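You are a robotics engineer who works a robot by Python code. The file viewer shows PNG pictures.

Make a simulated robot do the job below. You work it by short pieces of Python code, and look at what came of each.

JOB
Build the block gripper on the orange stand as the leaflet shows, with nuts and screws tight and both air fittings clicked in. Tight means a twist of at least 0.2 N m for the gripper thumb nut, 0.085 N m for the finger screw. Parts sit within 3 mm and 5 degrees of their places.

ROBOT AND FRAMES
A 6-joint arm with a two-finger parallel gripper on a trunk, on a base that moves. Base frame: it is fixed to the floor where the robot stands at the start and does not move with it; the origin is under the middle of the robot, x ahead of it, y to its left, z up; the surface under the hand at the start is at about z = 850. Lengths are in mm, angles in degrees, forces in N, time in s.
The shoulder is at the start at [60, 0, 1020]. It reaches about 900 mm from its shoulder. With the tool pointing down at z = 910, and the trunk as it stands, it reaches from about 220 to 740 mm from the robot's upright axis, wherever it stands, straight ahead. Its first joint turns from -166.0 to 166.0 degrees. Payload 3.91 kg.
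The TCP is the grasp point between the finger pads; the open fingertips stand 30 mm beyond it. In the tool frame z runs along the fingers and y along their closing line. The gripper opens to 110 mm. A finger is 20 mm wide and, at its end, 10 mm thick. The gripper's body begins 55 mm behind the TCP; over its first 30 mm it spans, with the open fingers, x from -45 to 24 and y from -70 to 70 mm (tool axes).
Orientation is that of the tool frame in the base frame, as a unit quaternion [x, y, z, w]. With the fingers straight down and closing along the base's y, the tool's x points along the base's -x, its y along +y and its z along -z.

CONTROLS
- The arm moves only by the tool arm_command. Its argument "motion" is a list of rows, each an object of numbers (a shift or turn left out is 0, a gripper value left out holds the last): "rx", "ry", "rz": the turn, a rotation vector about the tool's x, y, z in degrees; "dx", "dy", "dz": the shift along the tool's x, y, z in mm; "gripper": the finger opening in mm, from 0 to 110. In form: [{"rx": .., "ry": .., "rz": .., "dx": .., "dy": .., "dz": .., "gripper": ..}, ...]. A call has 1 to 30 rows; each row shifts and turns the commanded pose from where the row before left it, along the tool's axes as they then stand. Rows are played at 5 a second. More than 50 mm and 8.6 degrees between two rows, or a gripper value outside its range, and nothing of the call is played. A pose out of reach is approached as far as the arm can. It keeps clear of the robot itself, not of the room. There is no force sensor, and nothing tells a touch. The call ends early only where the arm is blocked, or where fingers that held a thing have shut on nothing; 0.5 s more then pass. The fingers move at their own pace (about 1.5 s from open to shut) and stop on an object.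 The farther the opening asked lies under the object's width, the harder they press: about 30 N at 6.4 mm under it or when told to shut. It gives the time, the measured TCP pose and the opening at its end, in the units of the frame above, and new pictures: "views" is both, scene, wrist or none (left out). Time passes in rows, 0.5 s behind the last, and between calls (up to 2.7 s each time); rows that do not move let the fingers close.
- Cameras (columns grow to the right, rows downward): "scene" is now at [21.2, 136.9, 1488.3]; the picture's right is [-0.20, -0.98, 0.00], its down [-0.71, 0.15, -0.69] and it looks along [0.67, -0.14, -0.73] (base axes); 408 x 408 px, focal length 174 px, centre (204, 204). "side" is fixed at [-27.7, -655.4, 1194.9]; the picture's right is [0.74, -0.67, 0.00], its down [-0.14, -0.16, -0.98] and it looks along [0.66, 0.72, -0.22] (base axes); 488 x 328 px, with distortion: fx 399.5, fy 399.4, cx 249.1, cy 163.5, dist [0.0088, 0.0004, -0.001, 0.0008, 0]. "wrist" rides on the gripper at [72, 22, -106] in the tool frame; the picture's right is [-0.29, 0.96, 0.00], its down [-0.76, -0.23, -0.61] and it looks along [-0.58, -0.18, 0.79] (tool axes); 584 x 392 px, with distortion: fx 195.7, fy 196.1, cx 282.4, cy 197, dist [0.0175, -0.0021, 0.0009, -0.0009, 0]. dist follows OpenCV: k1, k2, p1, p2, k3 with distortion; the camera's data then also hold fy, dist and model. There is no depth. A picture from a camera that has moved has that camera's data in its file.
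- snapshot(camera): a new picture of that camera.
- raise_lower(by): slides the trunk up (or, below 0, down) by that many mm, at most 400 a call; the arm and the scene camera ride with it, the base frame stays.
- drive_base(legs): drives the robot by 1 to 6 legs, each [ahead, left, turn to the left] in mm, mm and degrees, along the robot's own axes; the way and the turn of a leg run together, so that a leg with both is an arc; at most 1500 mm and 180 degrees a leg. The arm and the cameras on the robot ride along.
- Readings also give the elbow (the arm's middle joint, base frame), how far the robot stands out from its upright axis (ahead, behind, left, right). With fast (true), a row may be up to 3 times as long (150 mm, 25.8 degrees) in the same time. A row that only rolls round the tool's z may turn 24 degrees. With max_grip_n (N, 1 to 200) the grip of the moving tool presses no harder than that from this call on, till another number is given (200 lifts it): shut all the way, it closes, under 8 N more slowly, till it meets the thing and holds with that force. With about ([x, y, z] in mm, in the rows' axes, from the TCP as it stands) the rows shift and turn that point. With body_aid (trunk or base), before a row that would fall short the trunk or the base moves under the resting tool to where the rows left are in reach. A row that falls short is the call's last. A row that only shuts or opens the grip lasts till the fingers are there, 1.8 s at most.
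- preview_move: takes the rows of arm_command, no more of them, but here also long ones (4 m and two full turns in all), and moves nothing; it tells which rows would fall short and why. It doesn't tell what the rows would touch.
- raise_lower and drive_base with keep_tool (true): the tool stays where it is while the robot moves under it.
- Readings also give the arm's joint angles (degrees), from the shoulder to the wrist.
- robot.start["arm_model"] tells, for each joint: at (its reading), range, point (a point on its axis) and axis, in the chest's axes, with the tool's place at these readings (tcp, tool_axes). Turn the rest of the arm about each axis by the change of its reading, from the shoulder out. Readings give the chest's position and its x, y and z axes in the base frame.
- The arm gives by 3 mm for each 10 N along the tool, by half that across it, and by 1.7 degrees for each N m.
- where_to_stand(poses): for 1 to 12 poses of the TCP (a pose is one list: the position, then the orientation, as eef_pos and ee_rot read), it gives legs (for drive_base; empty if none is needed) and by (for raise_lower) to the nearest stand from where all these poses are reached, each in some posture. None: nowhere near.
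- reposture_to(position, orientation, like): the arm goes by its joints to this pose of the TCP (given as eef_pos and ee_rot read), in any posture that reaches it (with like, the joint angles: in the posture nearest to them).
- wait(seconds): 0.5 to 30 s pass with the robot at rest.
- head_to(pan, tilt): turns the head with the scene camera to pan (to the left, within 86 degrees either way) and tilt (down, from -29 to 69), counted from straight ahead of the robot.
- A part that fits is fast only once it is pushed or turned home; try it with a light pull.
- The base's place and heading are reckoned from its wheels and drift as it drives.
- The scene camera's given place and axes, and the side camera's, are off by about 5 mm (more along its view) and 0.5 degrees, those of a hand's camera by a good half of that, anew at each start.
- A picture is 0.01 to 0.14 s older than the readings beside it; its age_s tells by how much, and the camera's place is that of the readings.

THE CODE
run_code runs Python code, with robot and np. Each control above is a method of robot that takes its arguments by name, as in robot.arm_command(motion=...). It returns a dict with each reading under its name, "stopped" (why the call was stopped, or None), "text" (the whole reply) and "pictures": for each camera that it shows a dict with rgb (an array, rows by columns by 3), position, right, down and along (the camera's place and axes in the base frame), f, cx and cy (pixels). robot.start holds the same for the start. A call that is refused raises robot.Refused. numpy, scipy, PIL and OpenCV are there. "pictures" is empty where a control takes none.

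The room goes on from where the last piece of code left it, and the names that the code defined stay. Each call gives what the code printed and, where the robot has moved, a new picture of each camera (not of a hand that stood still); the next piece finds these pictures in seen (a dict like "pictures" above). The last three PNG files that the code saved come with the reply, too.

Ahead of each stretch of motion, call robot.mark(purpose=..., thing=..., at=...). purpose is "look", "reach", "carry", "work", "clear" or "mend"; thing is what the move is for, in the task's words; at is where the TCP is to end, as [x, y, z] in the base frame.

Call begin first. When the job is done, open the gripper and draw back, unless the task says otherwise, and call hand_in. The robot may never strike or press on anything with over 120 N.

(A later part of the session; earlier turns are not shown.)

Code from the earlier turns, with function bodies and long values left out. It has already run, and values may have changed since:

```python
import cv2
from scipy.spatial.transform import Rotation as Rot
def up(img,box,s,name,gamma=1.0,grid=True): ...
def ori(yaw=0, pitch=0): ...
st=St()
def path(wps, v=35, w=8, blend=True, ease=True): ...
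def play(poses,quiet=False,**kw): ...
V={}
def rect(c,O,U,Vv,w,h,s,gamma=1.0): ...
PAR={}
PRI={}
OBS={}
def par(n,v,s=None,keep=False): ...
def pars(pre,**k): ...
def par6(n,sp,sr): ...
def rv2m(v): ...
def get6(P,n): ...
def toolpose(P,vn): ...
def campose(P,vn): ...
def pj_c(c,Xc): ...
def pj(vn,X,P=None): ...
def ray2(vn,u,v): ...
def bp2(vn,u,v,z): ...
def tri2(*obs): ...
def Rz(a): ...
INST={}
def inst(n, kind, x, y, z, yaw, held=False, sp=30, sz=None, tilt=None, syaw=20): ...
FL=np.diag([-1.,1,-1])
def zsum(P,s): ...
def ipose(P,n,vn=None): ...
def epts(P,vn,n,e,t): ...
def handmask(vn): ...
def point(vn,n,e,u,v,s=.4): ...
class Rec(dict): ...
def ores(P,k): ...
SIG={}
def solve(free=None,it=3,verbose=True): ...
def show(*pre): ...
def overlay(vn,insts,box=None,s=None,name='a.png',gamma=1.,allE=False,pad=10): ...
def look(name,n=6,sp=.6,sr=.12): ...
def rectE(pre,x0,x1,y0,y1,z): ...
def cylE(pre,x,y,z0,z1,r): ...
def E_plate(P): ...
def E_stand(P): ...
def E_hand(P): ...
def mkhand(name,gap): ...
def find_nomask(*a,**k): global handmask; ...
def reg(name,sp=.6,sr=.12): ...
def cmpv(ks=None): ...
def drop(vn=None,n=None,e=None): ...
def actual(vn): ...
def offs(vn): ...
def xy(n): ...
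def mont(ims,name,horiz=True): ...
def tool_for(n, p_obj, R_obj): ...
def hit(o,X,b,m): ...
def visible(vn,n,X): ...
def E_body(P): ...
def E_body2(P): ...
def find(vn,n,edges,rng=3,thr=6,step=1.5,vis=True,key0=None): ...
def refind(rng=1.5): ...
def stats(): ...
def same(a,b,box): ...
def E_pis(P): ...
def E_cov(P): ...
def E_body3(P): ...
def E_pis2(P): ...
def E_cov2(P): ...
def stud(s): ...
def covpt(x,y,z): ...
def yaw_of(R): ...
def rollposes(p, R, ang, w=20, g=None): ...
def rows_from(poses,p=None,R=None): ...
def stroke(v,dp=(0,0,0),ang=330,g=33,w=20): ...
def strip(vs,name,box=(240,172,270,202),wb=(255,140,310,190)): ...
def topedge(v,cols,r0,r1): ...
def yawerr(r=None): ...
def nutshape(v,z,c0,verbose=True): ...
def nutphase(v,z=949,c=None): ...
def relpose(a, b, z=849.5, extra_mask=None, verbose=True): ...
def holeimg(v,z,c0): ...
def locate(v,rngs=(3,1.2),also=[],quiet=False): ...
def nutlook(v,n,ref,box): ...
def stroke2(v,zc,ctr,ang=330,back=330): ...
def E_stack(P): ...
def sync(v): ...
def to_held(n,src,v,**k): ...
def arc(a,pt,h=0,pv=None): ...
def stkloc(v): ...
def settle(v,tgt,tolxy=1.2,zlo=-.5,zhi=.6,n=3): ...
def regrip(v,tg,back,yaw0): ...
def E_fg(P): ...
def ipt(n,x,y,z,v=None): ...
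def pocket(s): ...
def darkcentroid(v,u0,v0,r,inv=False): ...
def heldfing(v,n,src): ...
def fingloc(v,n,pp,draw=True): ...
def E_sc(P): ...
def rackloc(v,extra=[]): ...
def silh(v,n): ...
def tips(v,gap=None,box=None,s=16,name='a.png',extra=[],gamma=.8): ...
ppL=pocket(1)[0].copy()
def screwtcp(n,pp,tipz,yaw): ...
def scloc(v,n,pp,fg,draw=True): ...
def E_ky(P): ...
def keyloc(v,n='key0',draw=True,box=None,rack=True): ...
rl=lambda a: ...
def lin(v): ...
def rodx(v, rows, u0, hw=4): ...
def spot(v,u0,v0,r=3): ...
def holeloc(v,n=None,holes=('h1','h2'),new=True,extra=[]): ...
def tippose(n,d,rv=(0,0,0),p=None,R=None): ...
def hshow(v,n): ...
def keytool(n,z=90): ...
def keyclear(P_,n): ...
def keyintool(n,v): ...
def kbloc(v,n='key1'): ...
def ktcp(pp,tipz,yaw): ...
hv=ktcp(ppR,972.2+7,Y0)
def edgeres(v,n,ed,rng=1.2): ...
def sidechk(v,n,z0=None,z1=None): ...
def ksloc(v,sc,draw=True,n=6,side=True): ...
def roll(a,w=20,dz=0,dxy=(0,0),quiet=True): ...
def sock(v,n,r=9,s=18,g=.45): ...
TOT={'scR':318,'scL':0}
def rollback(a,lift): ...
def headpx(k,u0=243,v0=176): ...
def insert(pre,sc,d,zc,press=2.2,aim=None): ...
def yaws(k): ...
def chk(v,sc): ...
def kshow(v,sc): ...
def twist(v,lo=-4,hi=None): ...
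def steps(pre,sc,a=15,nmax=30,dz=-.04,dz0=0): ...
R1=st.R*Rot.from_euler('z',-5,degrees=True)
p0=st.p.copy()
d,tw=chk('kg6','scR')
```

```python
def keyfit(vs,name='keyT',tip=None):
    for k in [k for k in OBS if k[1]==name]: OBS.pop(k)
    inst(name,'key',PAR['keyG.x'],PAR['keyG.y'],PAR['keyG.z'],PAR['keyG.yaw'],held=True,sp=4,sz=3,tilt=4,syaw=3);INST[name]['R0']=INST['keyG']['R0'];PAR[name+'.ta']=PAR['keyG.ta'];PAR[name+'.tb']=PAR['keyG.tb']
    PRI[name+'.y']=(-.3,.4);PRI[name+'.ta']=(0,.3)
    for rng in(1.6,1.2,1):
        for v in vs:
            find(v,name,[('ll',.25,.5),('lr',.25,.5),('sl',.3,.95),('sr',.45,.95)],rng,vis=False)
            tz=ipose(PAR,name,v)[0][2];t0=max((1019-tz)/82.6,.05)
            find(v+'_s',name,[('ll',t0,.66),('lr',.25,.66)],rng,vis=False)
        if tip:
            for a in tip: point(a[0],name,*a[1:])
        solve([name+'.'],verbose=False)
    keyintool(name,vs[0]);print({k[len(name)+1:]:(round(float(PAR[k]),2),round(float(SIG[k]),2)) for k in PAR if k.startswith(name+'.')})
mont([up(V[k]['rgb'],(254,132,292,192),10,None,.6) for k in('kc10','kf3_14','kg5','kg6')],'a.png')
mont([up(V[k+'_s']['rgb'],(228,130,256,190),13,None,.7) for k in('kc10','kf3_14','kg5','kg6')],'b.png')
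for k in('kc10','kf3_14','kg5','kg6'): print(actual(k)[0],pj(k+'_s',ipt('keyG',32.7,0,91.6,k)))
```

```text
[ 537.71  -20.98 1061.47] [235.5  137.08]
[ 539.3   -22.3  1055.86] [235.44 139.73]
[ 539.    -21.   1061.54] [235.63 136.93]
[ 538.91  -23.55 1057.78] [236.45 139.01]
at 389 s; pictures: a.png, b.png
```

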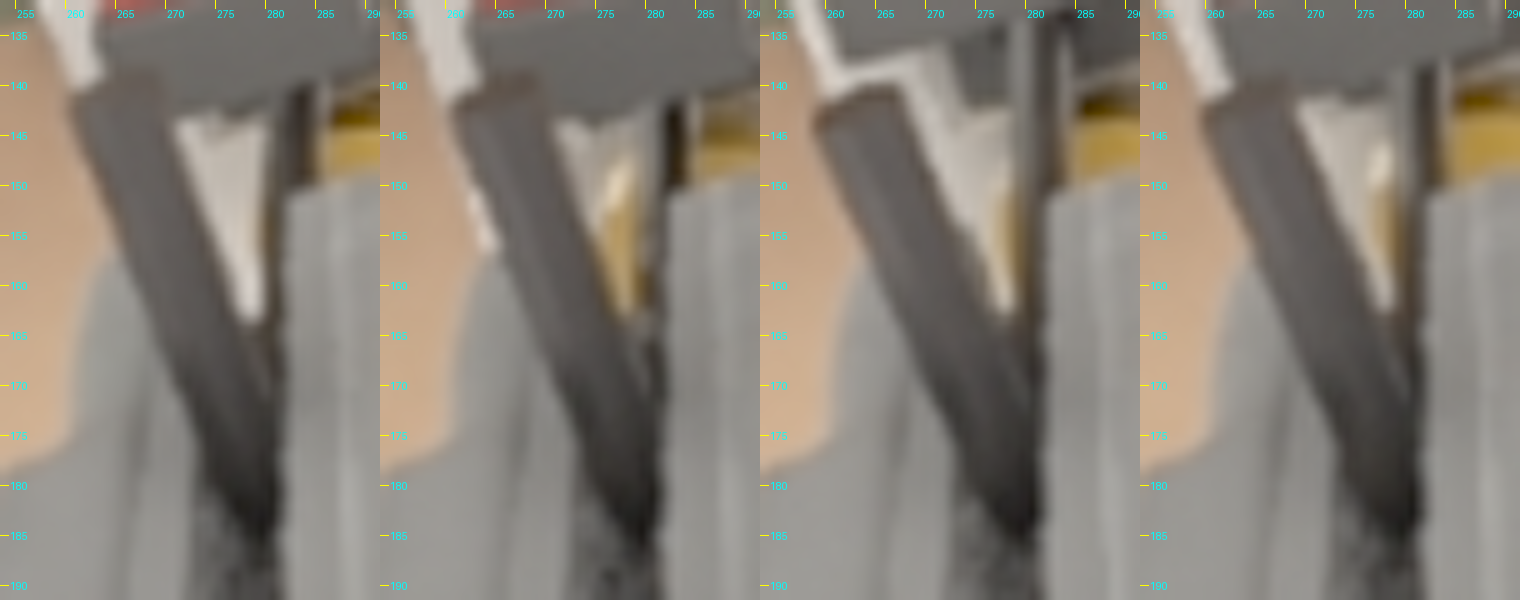

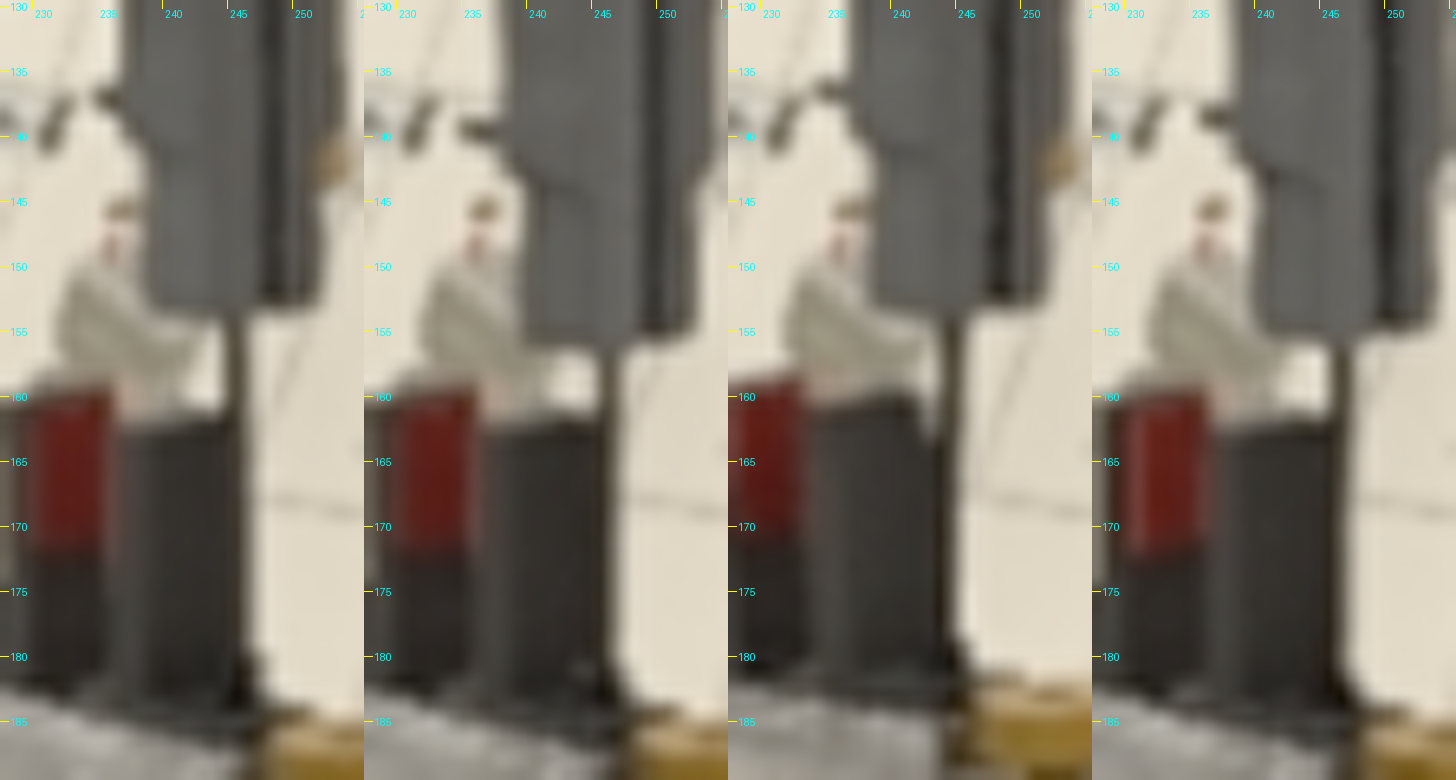

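```python
roll(-3,23,dxy=(0,-1.2));d,tw=chk('kg7','scR');kshow('kg7','scR')
```

```text
kg7 tot 1504.4 J7 91.8 tip [ 0.48 -3.11 -5.63] tilt [-0.62  0.13] press 1.5 gap 4.5 twist 1.8 yaw [-0.21 -0.3  -0.11]
at 390 s; pictures: scene, wrist, side, a.png
```

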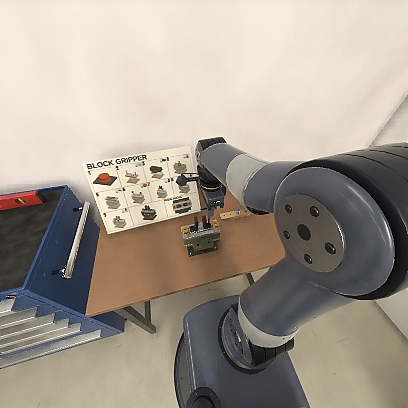

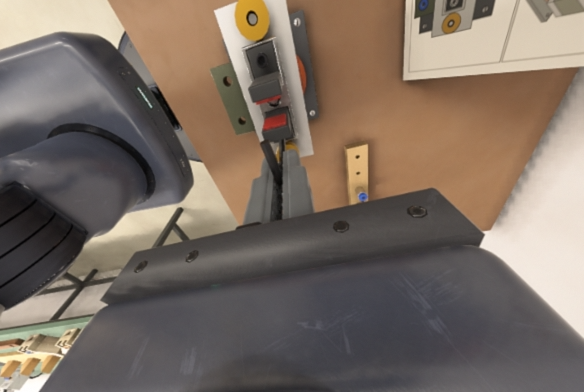

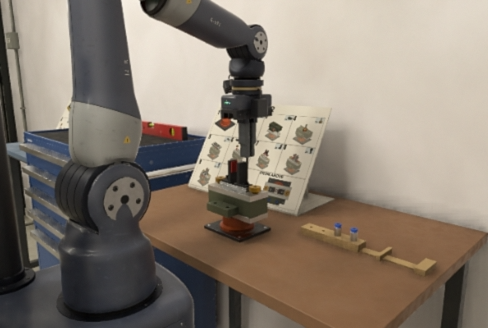

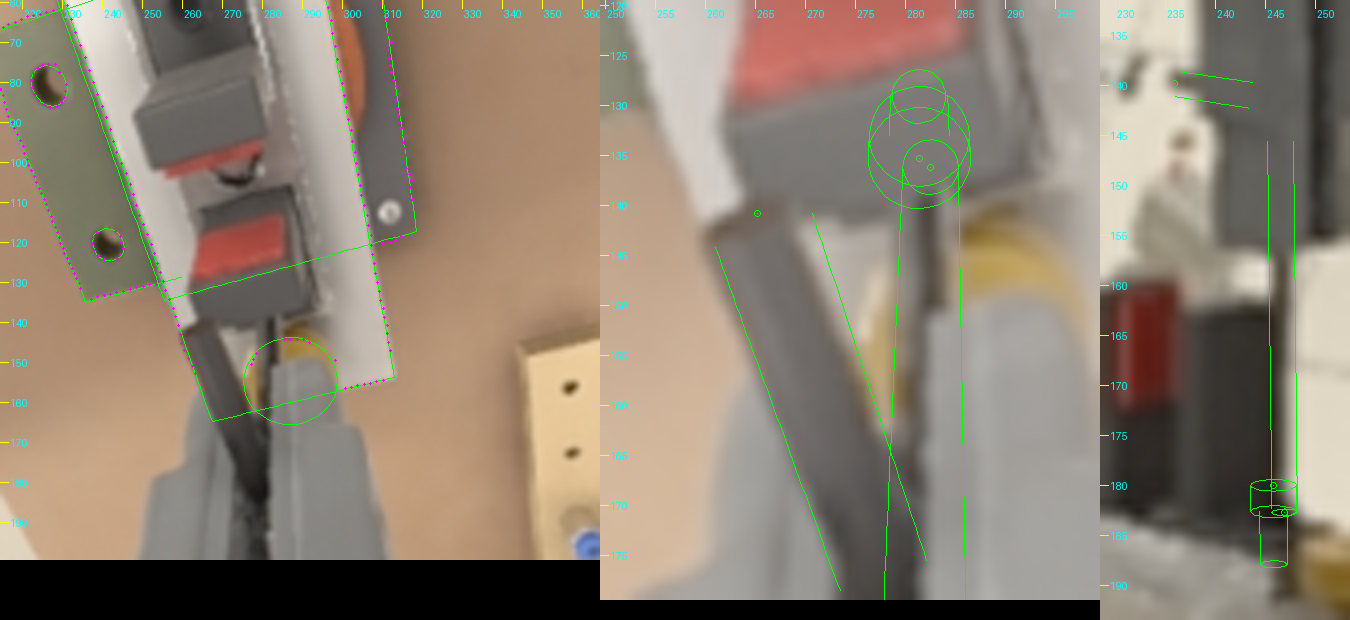

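```python
R1=st.R*Rot.from_euler('z',-2,degrees=True);p0=st.p.copy()
play([(p0+[0,0,.8],R1,None),(p0+[0,0,.8],R1,None),(p0+[.2,1.3,.8],R1,None),(p0+[.4,2.6,.8],R1,None)],max_grip_n=5)
d,tw=chk('kg8','scR');kshow('kg8','scR')
def axoff(v,sc):
    tp,tR=actual(v);q=ipt(sc,0,0,0);q[2]=tp[2]-89.5;print('screw axis in hand',(FL@tR.T@(q-tp))[:2])
axoff('kg7','scR');axoff('kg8','scR');axoff('kg3_11','scR');axoff('ke5_1','scR')
```

```text
t 391.1 pos [539.4, -20.5, 1056.5] err [1.   0.72 1.39] rot err [-0.16 -0.01 -0.11] gap 4.8 J [-6.8, 8.0, 0.0, 98.3, -0.2, 73.7, 90.5]  
kg8 tot 1504.4 J7 90.5 tip [ 0.08  0.05 -5.91] tilt [-0.14  0.38] press 0.5 gap 4.8 twist 0.5 yaw [-0.07 -0.11 -0.03]
screw axis in hand [-2.53 -0.59]
screw axis in hand [ 0.65 -0.44]
screw axis in hand [-0.39 -0.38]
screw axis in hand [ 0.69 -0.29]
at 391 s; pictures: scene, wrist, side, a.png
```

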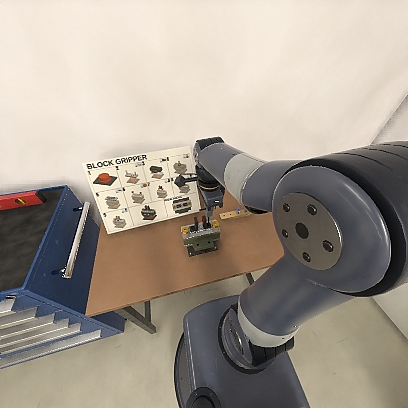

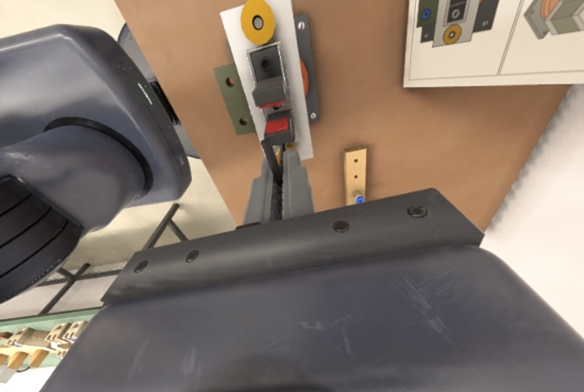

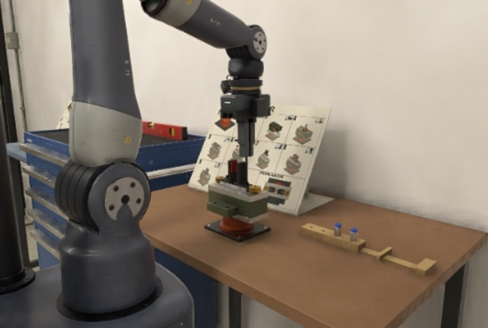

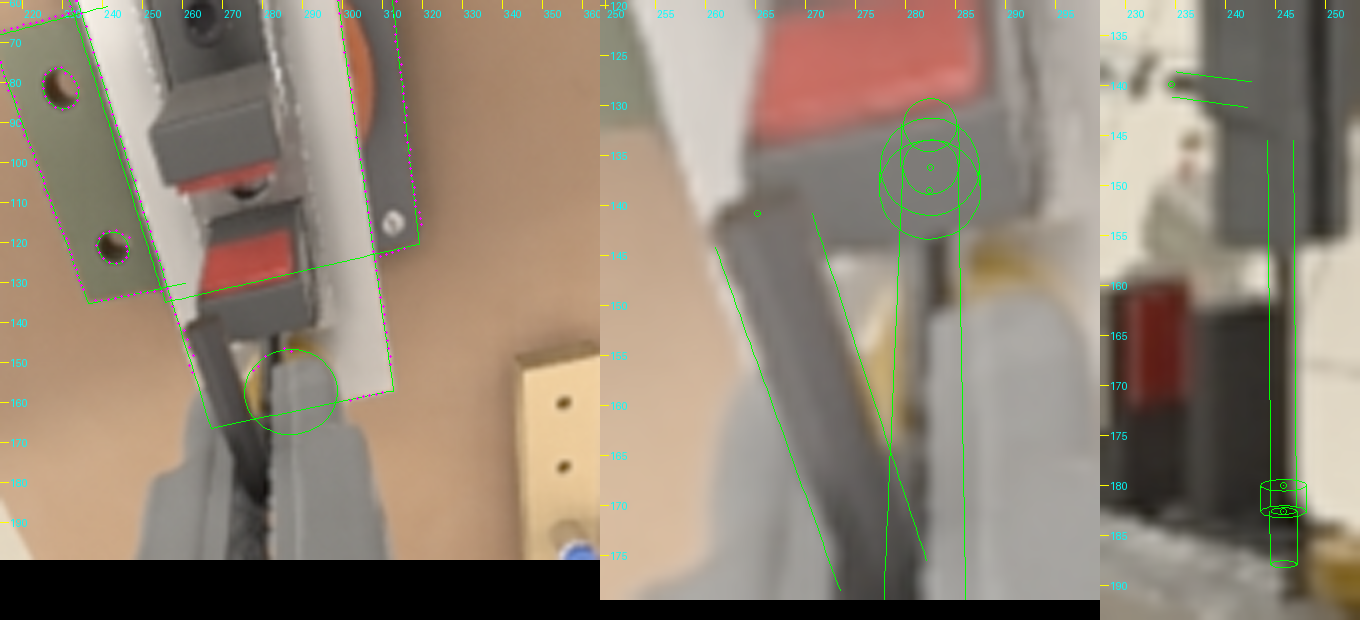

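```python
p0=st.p+[0,-.8,0]
play([(p0,st.R,None),(p0,st.R,None),(p0+[0,0,2.5],st.R,None),(p0+[0,0,5.5],st.R,None)],max_grip_n=200)
d,tw=chk('kg9','scR');kshow('kg9','scR')
def stackshift(v,ref='kg6'):
    out=[]
    for b in((248,183,268,224),(205,176,225,212)):
        A,B=[cv2.GaussianBlur(V[k+'_s']['rgb'].astype(np.float32).mean(2),(0,0),.7) for k in(ref,v)];A=A[b[1]:b[3],b[0]:b[2]];B=B[b[1]-6:b[3]+6,b[0]-6:b[2]+6]
        r=cv2.matchTemplate(cv2.resize(B,None,fx=8,fy=8,interpolation=cv2.INTER_CUBIC),cv2.resize(A,None,fx=8,fy=8,interpolation=cv2.INTER_CUBIC),cv2.TM_CCOEFF_NORMED);out.append((np.array(cv2.minMaxLoc(r)[3])-48)/8)
    return np.array(out)
print(stackshift('kg9'),stackshift('kg5'),stackshift('kc1'))
```

```text
t 392.3 pos [540.4, -21.0, 1061.4] err [2.   1.02 0.79] rot err [-0.23 -0.26 -0.11] gap 4.5 J [-6.6, 7.7, 0.0, 97.7, -0.2, 74.3, 90.3]  
kg9 tot 1504.4 J7 90.3 tip [ 1.96 -0.41 -0.4 ] tilt [-0.46  0.16] press 0.5 gap 4.5 twist 0.6 yaw [-0.22 -0.11 -0.1 ]
[[0. 0.]
 [0. 0.]] [[-1.5  -3.25]
 [-0.88  0.38]] [[-0.25 -0.12]
 [-0.12  0.  ]]
at 392 s; pictures: scene, wrist, side, a.png
```

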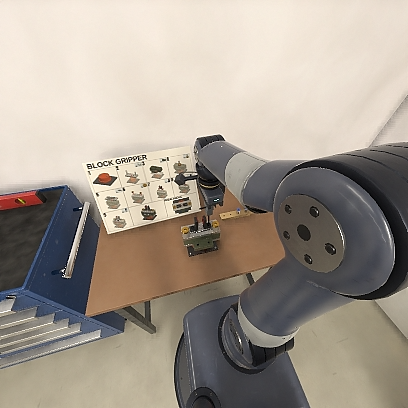

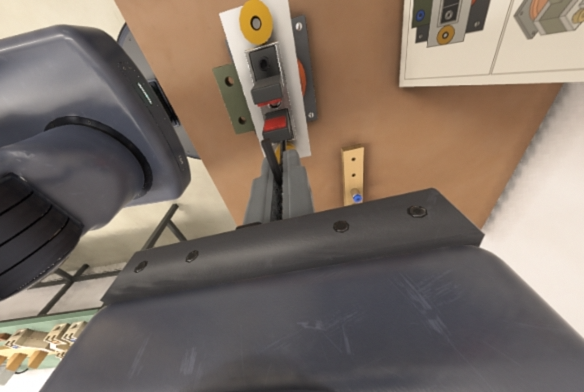

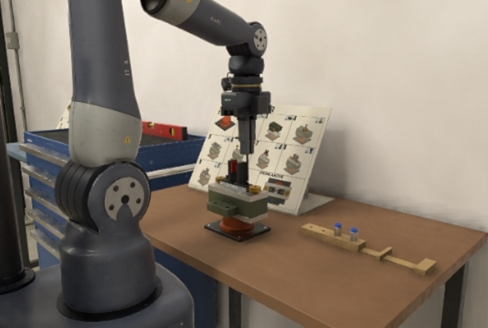

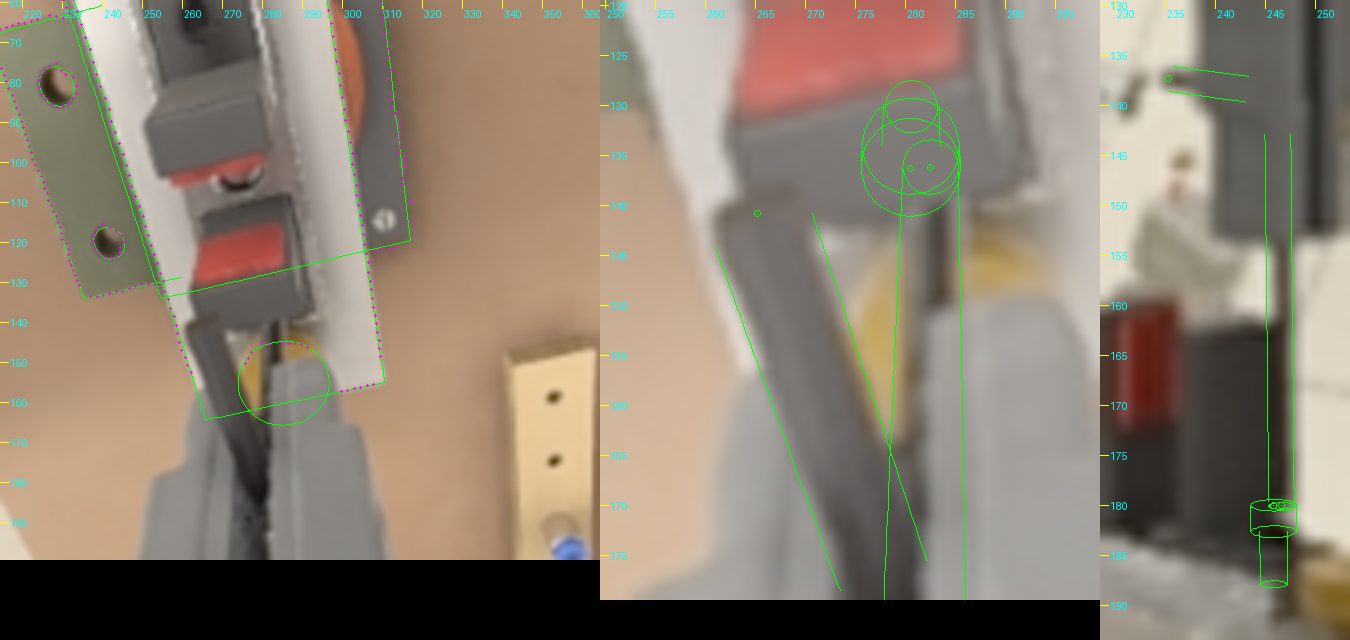

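```python
def curyaw(): return float(np.degrees(np.arctan2(*(-st.R.apply([1,0,0]))[1::-1])))
y0=curyaw();YL=181.
hv=ktcp(ppL,PAR['scL.z']+6,YL)-[.6,-1.2,0];p0=st.p.copy()
robot.mark(purpose='carry',thing='hex key to the left finger screw',at=[float(x) for x in hv])
def flowroll(pts,dyaw,v=18,f0=.1,f1=.8):
    P_=path([(p,st.R) for p in pts],v,8);n=len(P_);s=np.clip((np.arange(1,n+1)/n-f0)/(f1-f0),0,1);s=np.convolve(np.r_[0,s,1],[.25,.5,.25],'valid');s[-1]=1
    assert abs(np.diff(np.r_[0,s])*dyaw).max()<23.9
    return [(p,st.R*Rot.from_euler('z',-dyaw*k,degrees=True),None) for (p,_,_),k in zip(P_,s)]
P_=flowroll([p0+[3,-3,32],[554,-14,1116],[553,32,1116],hv+[3,4,28],hv],YL-y0,v=12,f0=.05,f1=.9);print(len(P_),y0)
play(P_)
d=ksloc('kh1','scL');print(twist('kh1'),stackshift('kh1'));headpx('kh1')
up(V['kh1']['rgb'],(255,105,375,165),9,'b.png',.6)
```

```text
15 -83.39999999999996
Traceback (most recent call last):
  File "code152", line 10, in <module>
    play(P_)
    ~~~~^^^^
  File "code5", line 43, in play
    r=robot.arm_command(motion=rows_from(ch),**kw)
Refused: row 1 steps farther than a row can; nothing moved
at 392 s; pictures: scene, wrist, side
```

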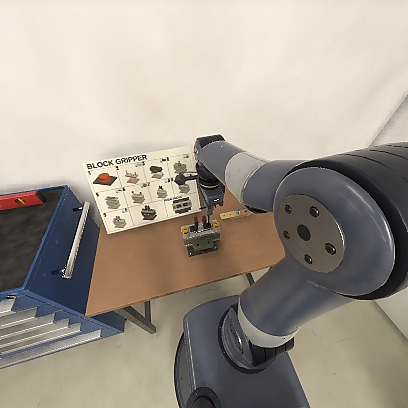

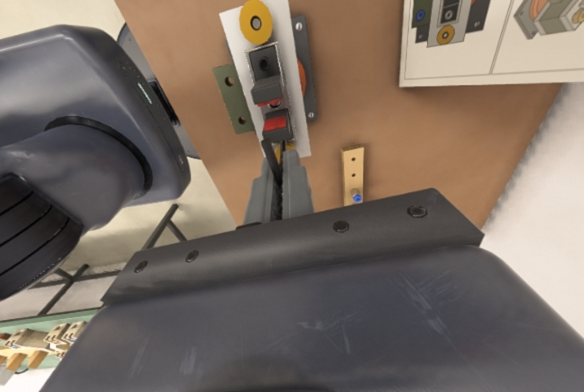

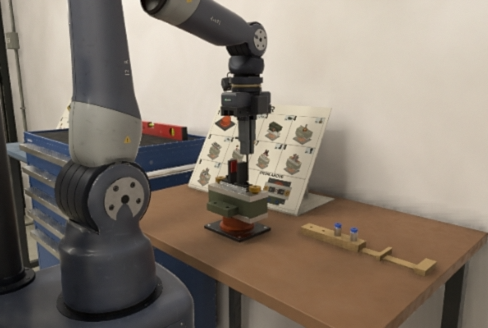

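```python
def hop(hv,dyaw,ztop,mid=None):
    p0=st.p.copy();a=np.array([p0[0],p0[1],ztop-4]);b=np.array([hv[0],hv[1],ztop-4])
    pts=[p0+(a-p0)*k for k in(.12,.32,.55,.78,1)];lim=[10,20,23,23,20]
    n=max(int(np.ceil(np.linalg.norm(b-a)/13))+1,3);s=np.linspace(0,1,n+1)[1:];s2=.5*s+.5*(1-np.cos(np.pi*s))/2
    pts+=[a+(b-a)*k+[0,0,8*np.sin(np.pi*j)] for k,j in zip(s2,s)];lim+=[8.4]*n
    pts+=[b+(hv-b)*k for k in(.2,.42,.64,.82,.94,1)];lim+=[20,23,23,23,20,12]
    lim=np.array(lim);assert lim.sum()>=abs(dyaw),lim.sum()
    return [(p,st.R*Rot.from_euler('z',-k,degrees=True),None) for p,k in zip(pts,np.cumsum(lim)/lim.sum()*dyaw)]
P_=hop(hv,YL-y0,1116)
play(P_)
d=ksloc('kh1','scL');print(twist('kh1'),stackshift('kh1'));headpx('kh1')
up(V['kh1']['rgb'],(255,105,375,165),9,'b.png',.6)
```

```text
Traceback (most recent call last):
  File "code153", line 10, in <module>
    play(P_)
    ~~~~^^^^
  File "code5", line 43, in play
    r=robot.arm_command(motion=rows_from(ch),**kw)
Refused: row 1 steps farther than a row can; nothing moved
at 392 s; pictures: scene, wrist, side
```

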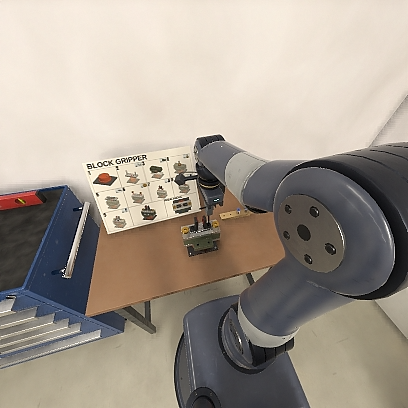

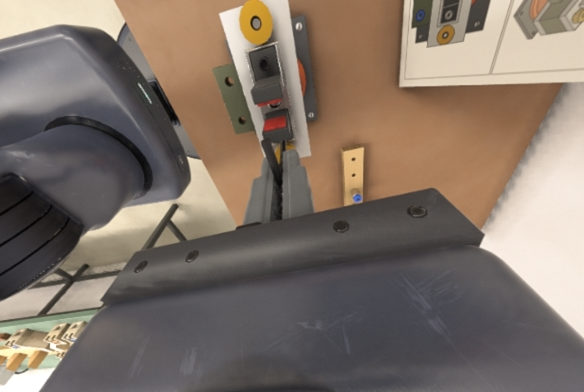

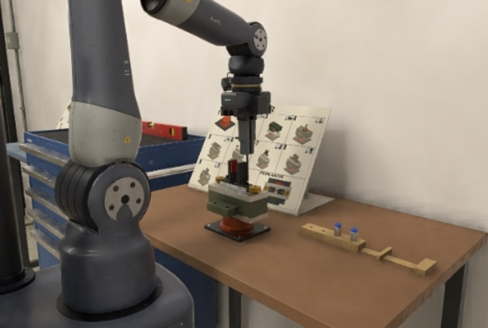

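```python
dy=YL-y0
Pa=path([(p,st.R) for p in [p0+[3,-3,32],[554,-14,1116],[553,32,1116],hv+[3,4,30],hv+[0,0,13]]],11,8);n=len(Pa)
pts=[p for p,_,_ in Pa]+[hv+[0,0,13*k] for k in np.linspace(1,0,8)[1:]]
ang=np.r_[5,[8.4]*(n-1)];rest=np.array([.8,1,1,1,1,1,.7]);ang=np.r_[ang,rest/rest.sum()*(dy-ang.sum())];print(n,ang[-7:]);assert ang.max()<23.9
P_=[(p,st.R*Rot.from_euler('z',-k,degrees=True),None) for p,k in zip(pts,np.cumsum(ang))]
play(P_)
d=ksloc('kh1','scL');print(twist('kh1'),stackshift('kh1'));headpx('kh1')
up(V['kh1']['rgb'],(255,105,375,165),9,'b.png',.6)
```

```text
15 [17.45 21.82 21.82 21.82 21.82 21.82 15.27]
t 397.2 pos [538.9, 41.1, 1068.1] err [3.22 0.3  0.32] rot err [-0.   -0.   -0.08] gap 4.5 J [-16.8, 8.9, 0.0, 95.1, -0.1, 75.9, -163.9]  
kh1 tip-head [1.55 0.37 6.71] axis [-0.19  0.15] offs [ 1.76 -0.74  0.71] gap 4.5
  side px 0.2 0.35 mean 0.27
0.3 [[0. 0.]
 [0. 0.]]
kh1
[[ 16  16  15  14  14  13  13  12  14  18]
 [ 13  13  13  12  13  15  12   8  10  17]
 [ 25  25  25  25  25  21  14   7   9  19]
 [ 66  66  66  66  63  40  14   3   8  18]
 [100 100 100 101  98  71  31   6   6  15]
 [101 101 101 102 101  86  59  33  16  16]
 [100 100 100 100 100 100  95  72  34  27]]
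at 397 s; pictures: scene, wrist, side, a.png, b.png
```

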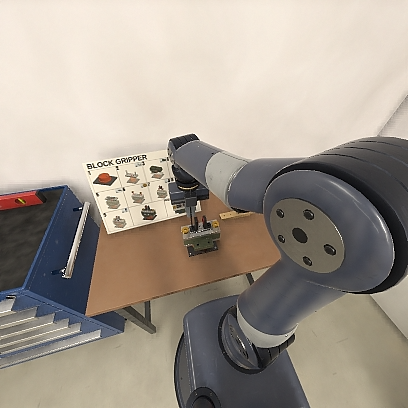

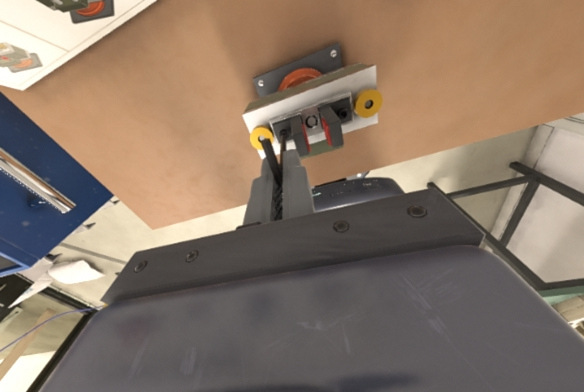

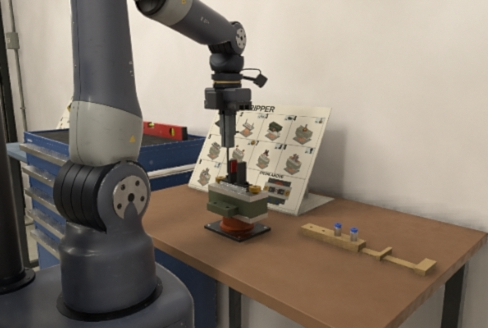

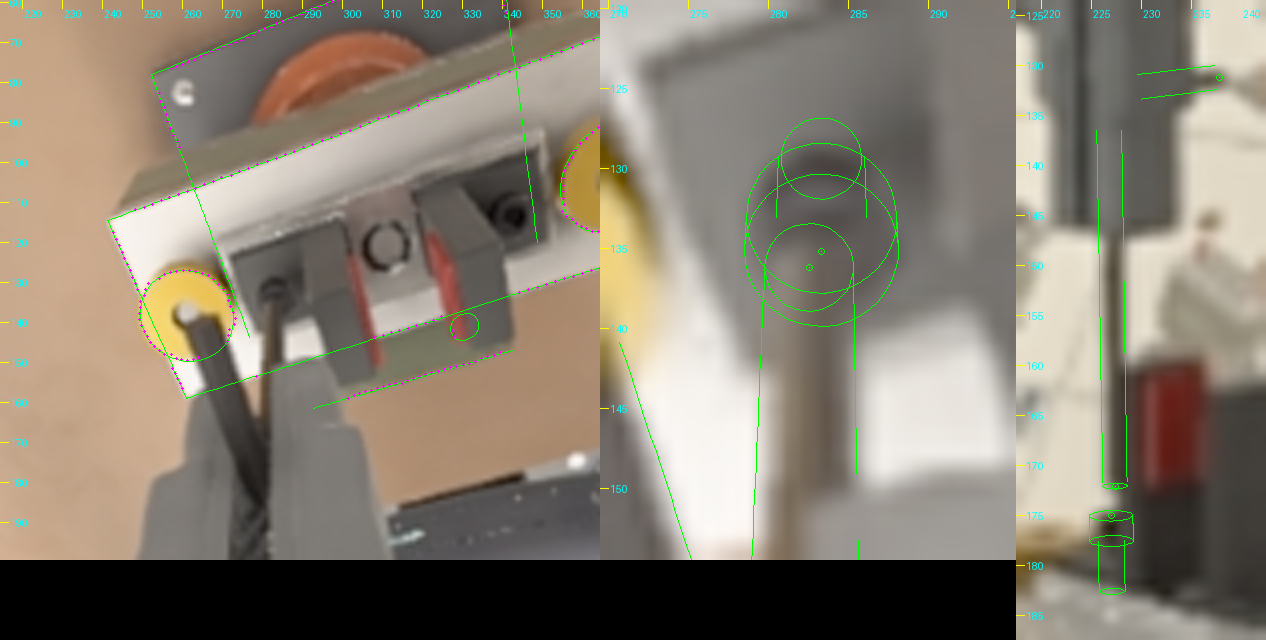

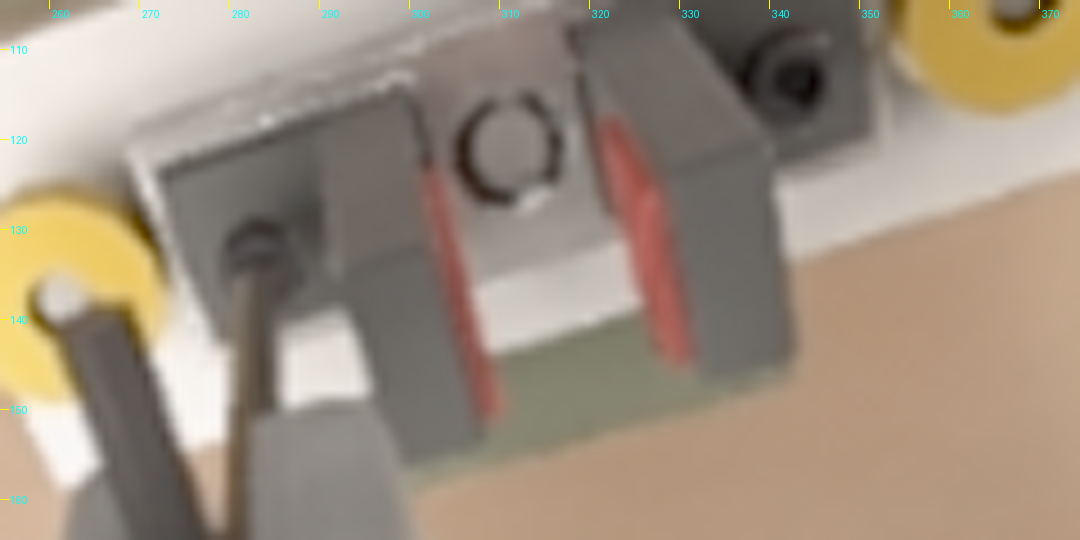

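```python
robot.mark(purpose='work',thing='left finger screw, with the hex key',at=[535.7,40.,1055.])
AIM=np.array([-.3,.05])
d=insert('kh2','scL',d,.6,press=2.6)
assert np.linalg.norm(d[:2])<1.
roll(110,20,dz=-.5);TOT['scL']+=110;d,tw=chk('kh3','scL');kshow('kh3','scL')
```

```text
kh2a tip-head [-1.34 -0.94  2.25] axis [-0.19  0.16] offs [ 0.45 -1.77  0.96] gap 4.5
  side px 0.4 0.3 mean 0.35
kh2a2 tip-head [-0.24  0.42  2.66] axis [-0.07  0.21] offs [ 1.   -1.03  1.37] gap 4.5
  side px 0.2 0.2 mean 0.2
kh2b tip-head [-0.28  0.36  1.08] axis [-0.11  0.4 ] offs [ 0.93 -0.57  4.45] gap 4.5
  side px 0.3 0.3 mean 0.3
kh3 tot 110 J7 -53.6 tip [0.56 0.41 0.72] tilt [-0.07  0.19] press 4.6 gap 4.5 twist -0.3 yaw [-0.26 -0.22 -0.22]
at 401 s; pictures: scene, wrist, side, a.png
```

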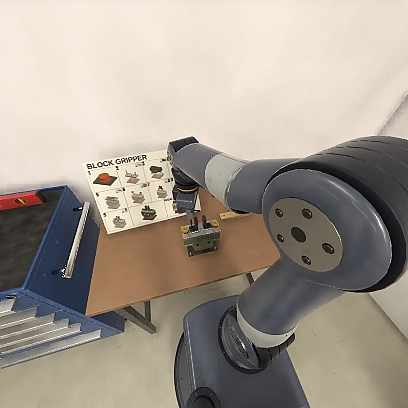

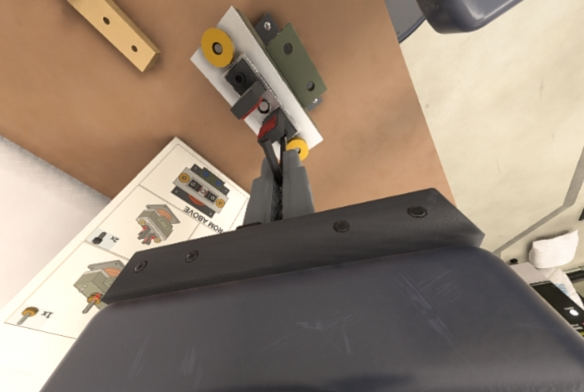

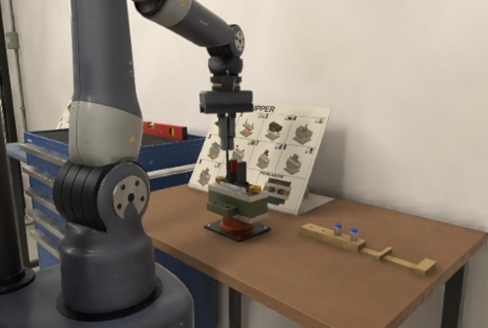

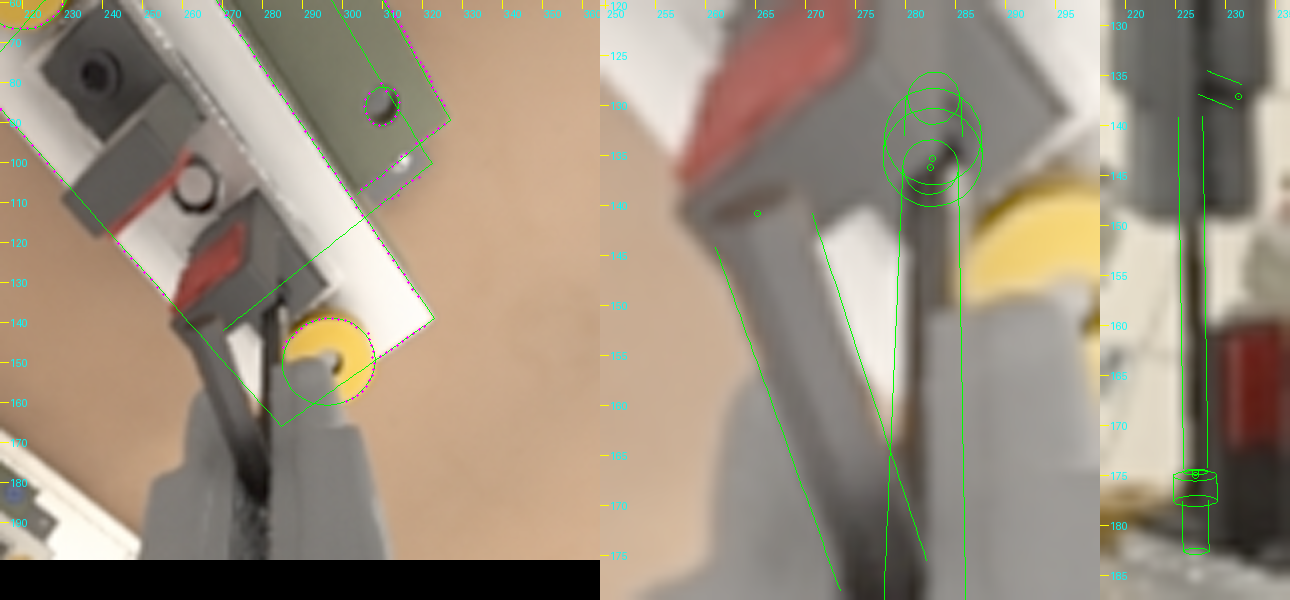

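```python
P_=rollposes(st.p+[0,0,1.6],st.R,220,20);play(P_,quiet=True);TOT['scL']+=220;d,tw=chk('kh4','scL')
ENG=d[2]<-1.3
rollback(303 if ENG else 315,offs('kh4')[2]+(6 if ENG else 3.3))
d=ksloc('ki1','scL');print(V['ki1']['J'],stackshift('ki1'))
for k in('kh1','ki1'): headpx(k,222,171)
```

```text
kh4 tot 330 J7 165.9 tip [ 0.71  0.28 -0.48] tilt [-0.47  0.02] press 1.8 gap 4.5 twist 0.9 yaw [0.03 0.1  0.06]
ki1 tip-head [-0.87  1.42  2.83] axis [-0.05 -0.2 ] offs [ 0.29 -0.56  0.  ] gap 4.5
  side px 0.2 0.2 mean 0.2
[-16.8, 8.8, 0.0, 95.8, 0.3, 75.2, -149.1] [[0. 0.]
 [0. 0.]]
kh1
[[100  99  99  99  96  73  60  50  29  20]
 [ 99  98  98  99  97  82  64  43  32  21]
 [ 98  98  98  99  98  87  65  39  31  24]
 [ 98  98  99  98  82  69  49  31  30  27]
 [ 82  86  95  91  49  28  24  26  29  28]
 [ 34  46  71  72  31   8  11  17  22  26]
 [ 16  20  32  33  20  19  19  19  20  20]]
ki1
[[100  99  99  99  97  73  59  48  28  19]
 [100 100 100 100  98  81  63  42  31  20]
 [100  99  99 100 100  86  63  37  31  24]
 [ 73  72  74  86  89  68  47  31  30  27]
 [ 29  28  33  52  59  34  19  21  29  27]
 [  8   9  11  20  24  14  10  14  22  26]
 [ 20  20  19  19  19  20  20  19  20  20]]
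at 407 s; pictures: scene, wrist, side, a.png
```

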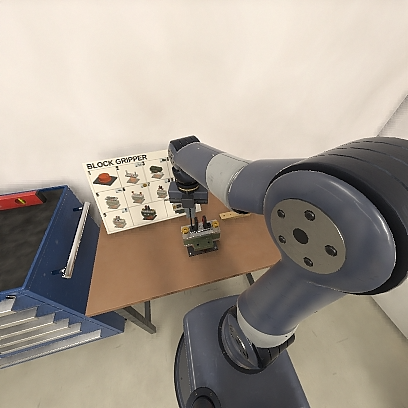

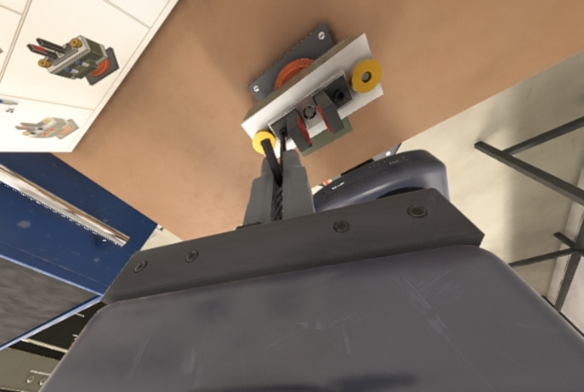

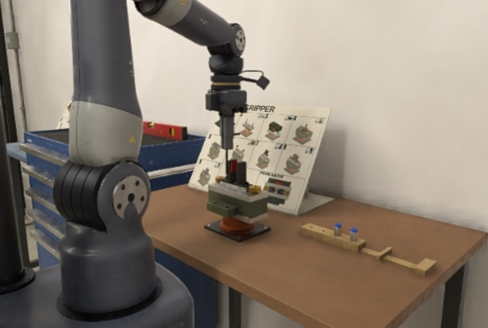

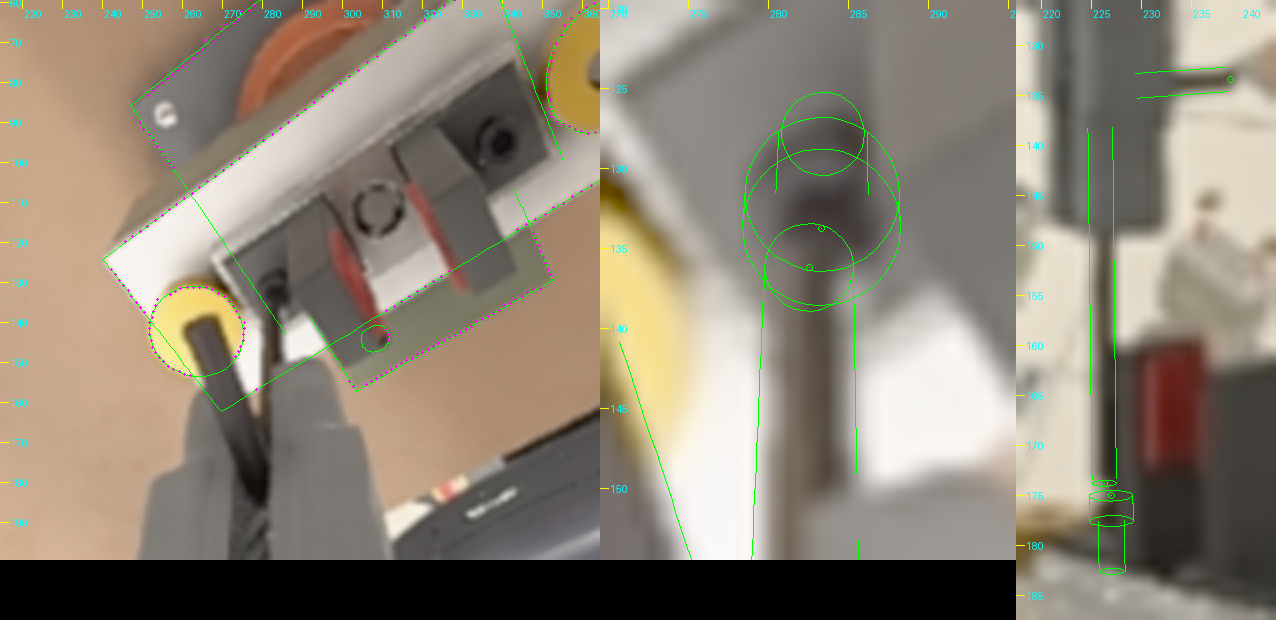

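```python
AIM=np.array([.05,.1])
d=insert('ki2','scL',d,-.1,press=2.2)
assert np.linalg.norm(d[:2])<1.1
a=167-st.last['joint angles'][6]
roll(a,20,dz=-1.2);TOT['scL']+=a;d,tw=chk('ki3','scL');kshow('ki3','scL')
```

```text
ki2a tip-head [-0.23  0.72  0.2 ] axis [ 0.04 -0.23] offs [ 0.3 -0.2 -1.1] gap 4.5
  side px 0.3 0.2 mean 0.25
ki2b tip-head [ 0.56 -0.27 -0.84] axis [-0.1  -0.28] offs [ 0.7  -0.89  0.37] gap 4.5
  side px 0.2 0.6 mean 0.4
ki3 tot 646.4 J7 167.1 tip [-0.29 -0.78 -1.37] tilt [-0.09 -0.17] press 1.0 gap 4.5 twist 1.0 yaw [-0.22 -0.17 -0.24]
at 412 s; pictures: scene, wrist, side, a.png
```

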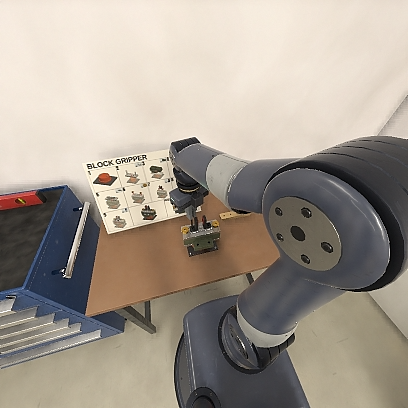

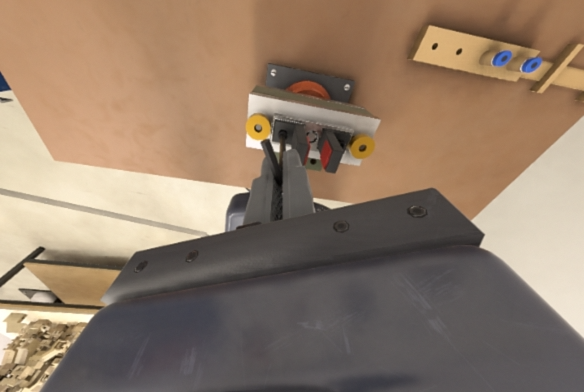

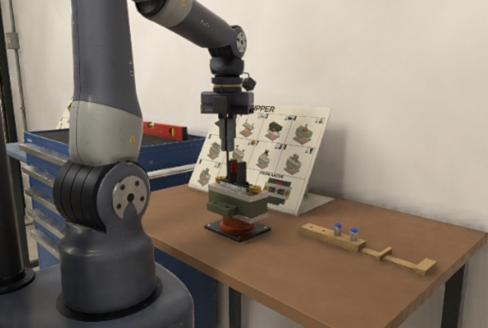

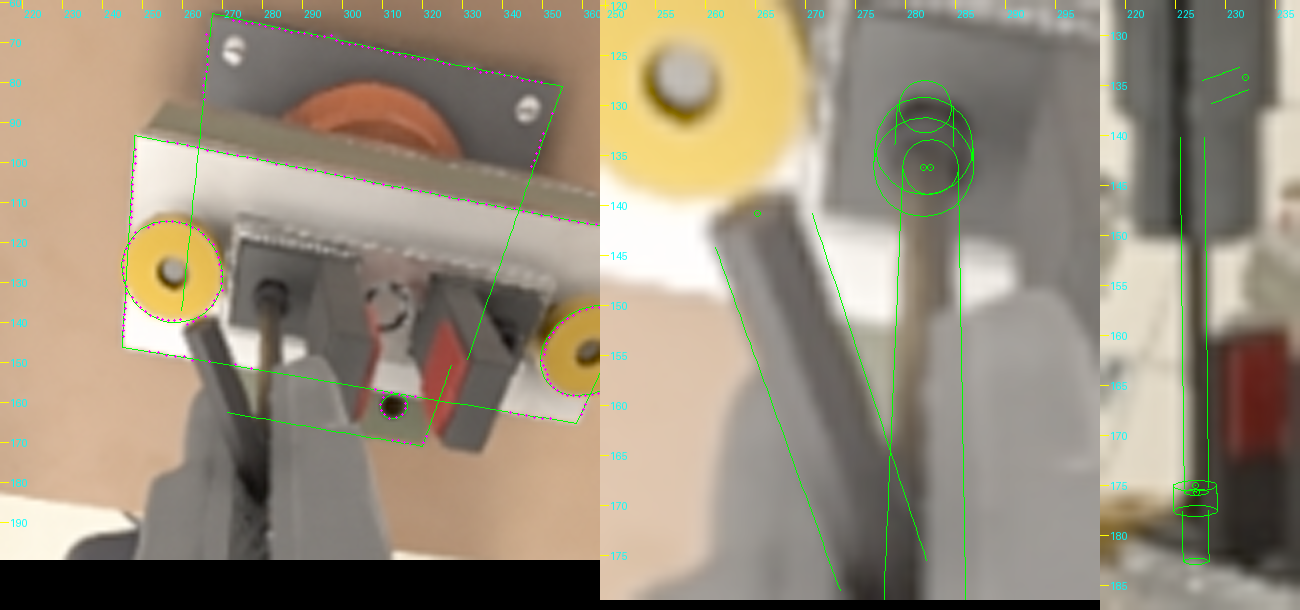

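```python
rollback(315,4.3)
d=ksloc('kj1','scL',draw=False)
AIM=np.array([0.,.1])
d=insert('kj2','scL',d,-1.3,press=2.4)
assert np.linalg.norm(d[:2])<1.1
a=167-st.last['joint angles'][6]
roll(a,20,dz=-1.2);TOT['scL']+=a;d,tw=chk('kj3','scL');kshow('kj3','scL')
```

```text
kj1 tip-head [ 1.   -0.37  0.81] axis [0.14 0.17] offs [ 1.5  -0.3  -1.09] gap 4.5
  side px 0.2 0.5 mean 0.35
kj2a tip-head [-0.6   0.24 -0.21] axis [0.02 0.26] offs [ 0.57  0.05 -1.4 ] gap 4.5
  side px 0.7 0.4 mean 0.55
kj2b tip-head [-0.52  0.22 -2.11] axis [-0.03  0.06] offs [ 0.22 -0.2   0.19] gap 4.5
  side px 0.6 0.4 mean 0.5
kj3 tot 960.9 J7 166.7 tip [-0.65 -0.44 -2.66] tilt [-0.11  0.33] press 0.8 gap 4.5 twist 0.9 yaw [0.29 0.28 0.27]
at 421 s; pictures: scene, wrist, side, a.png
```

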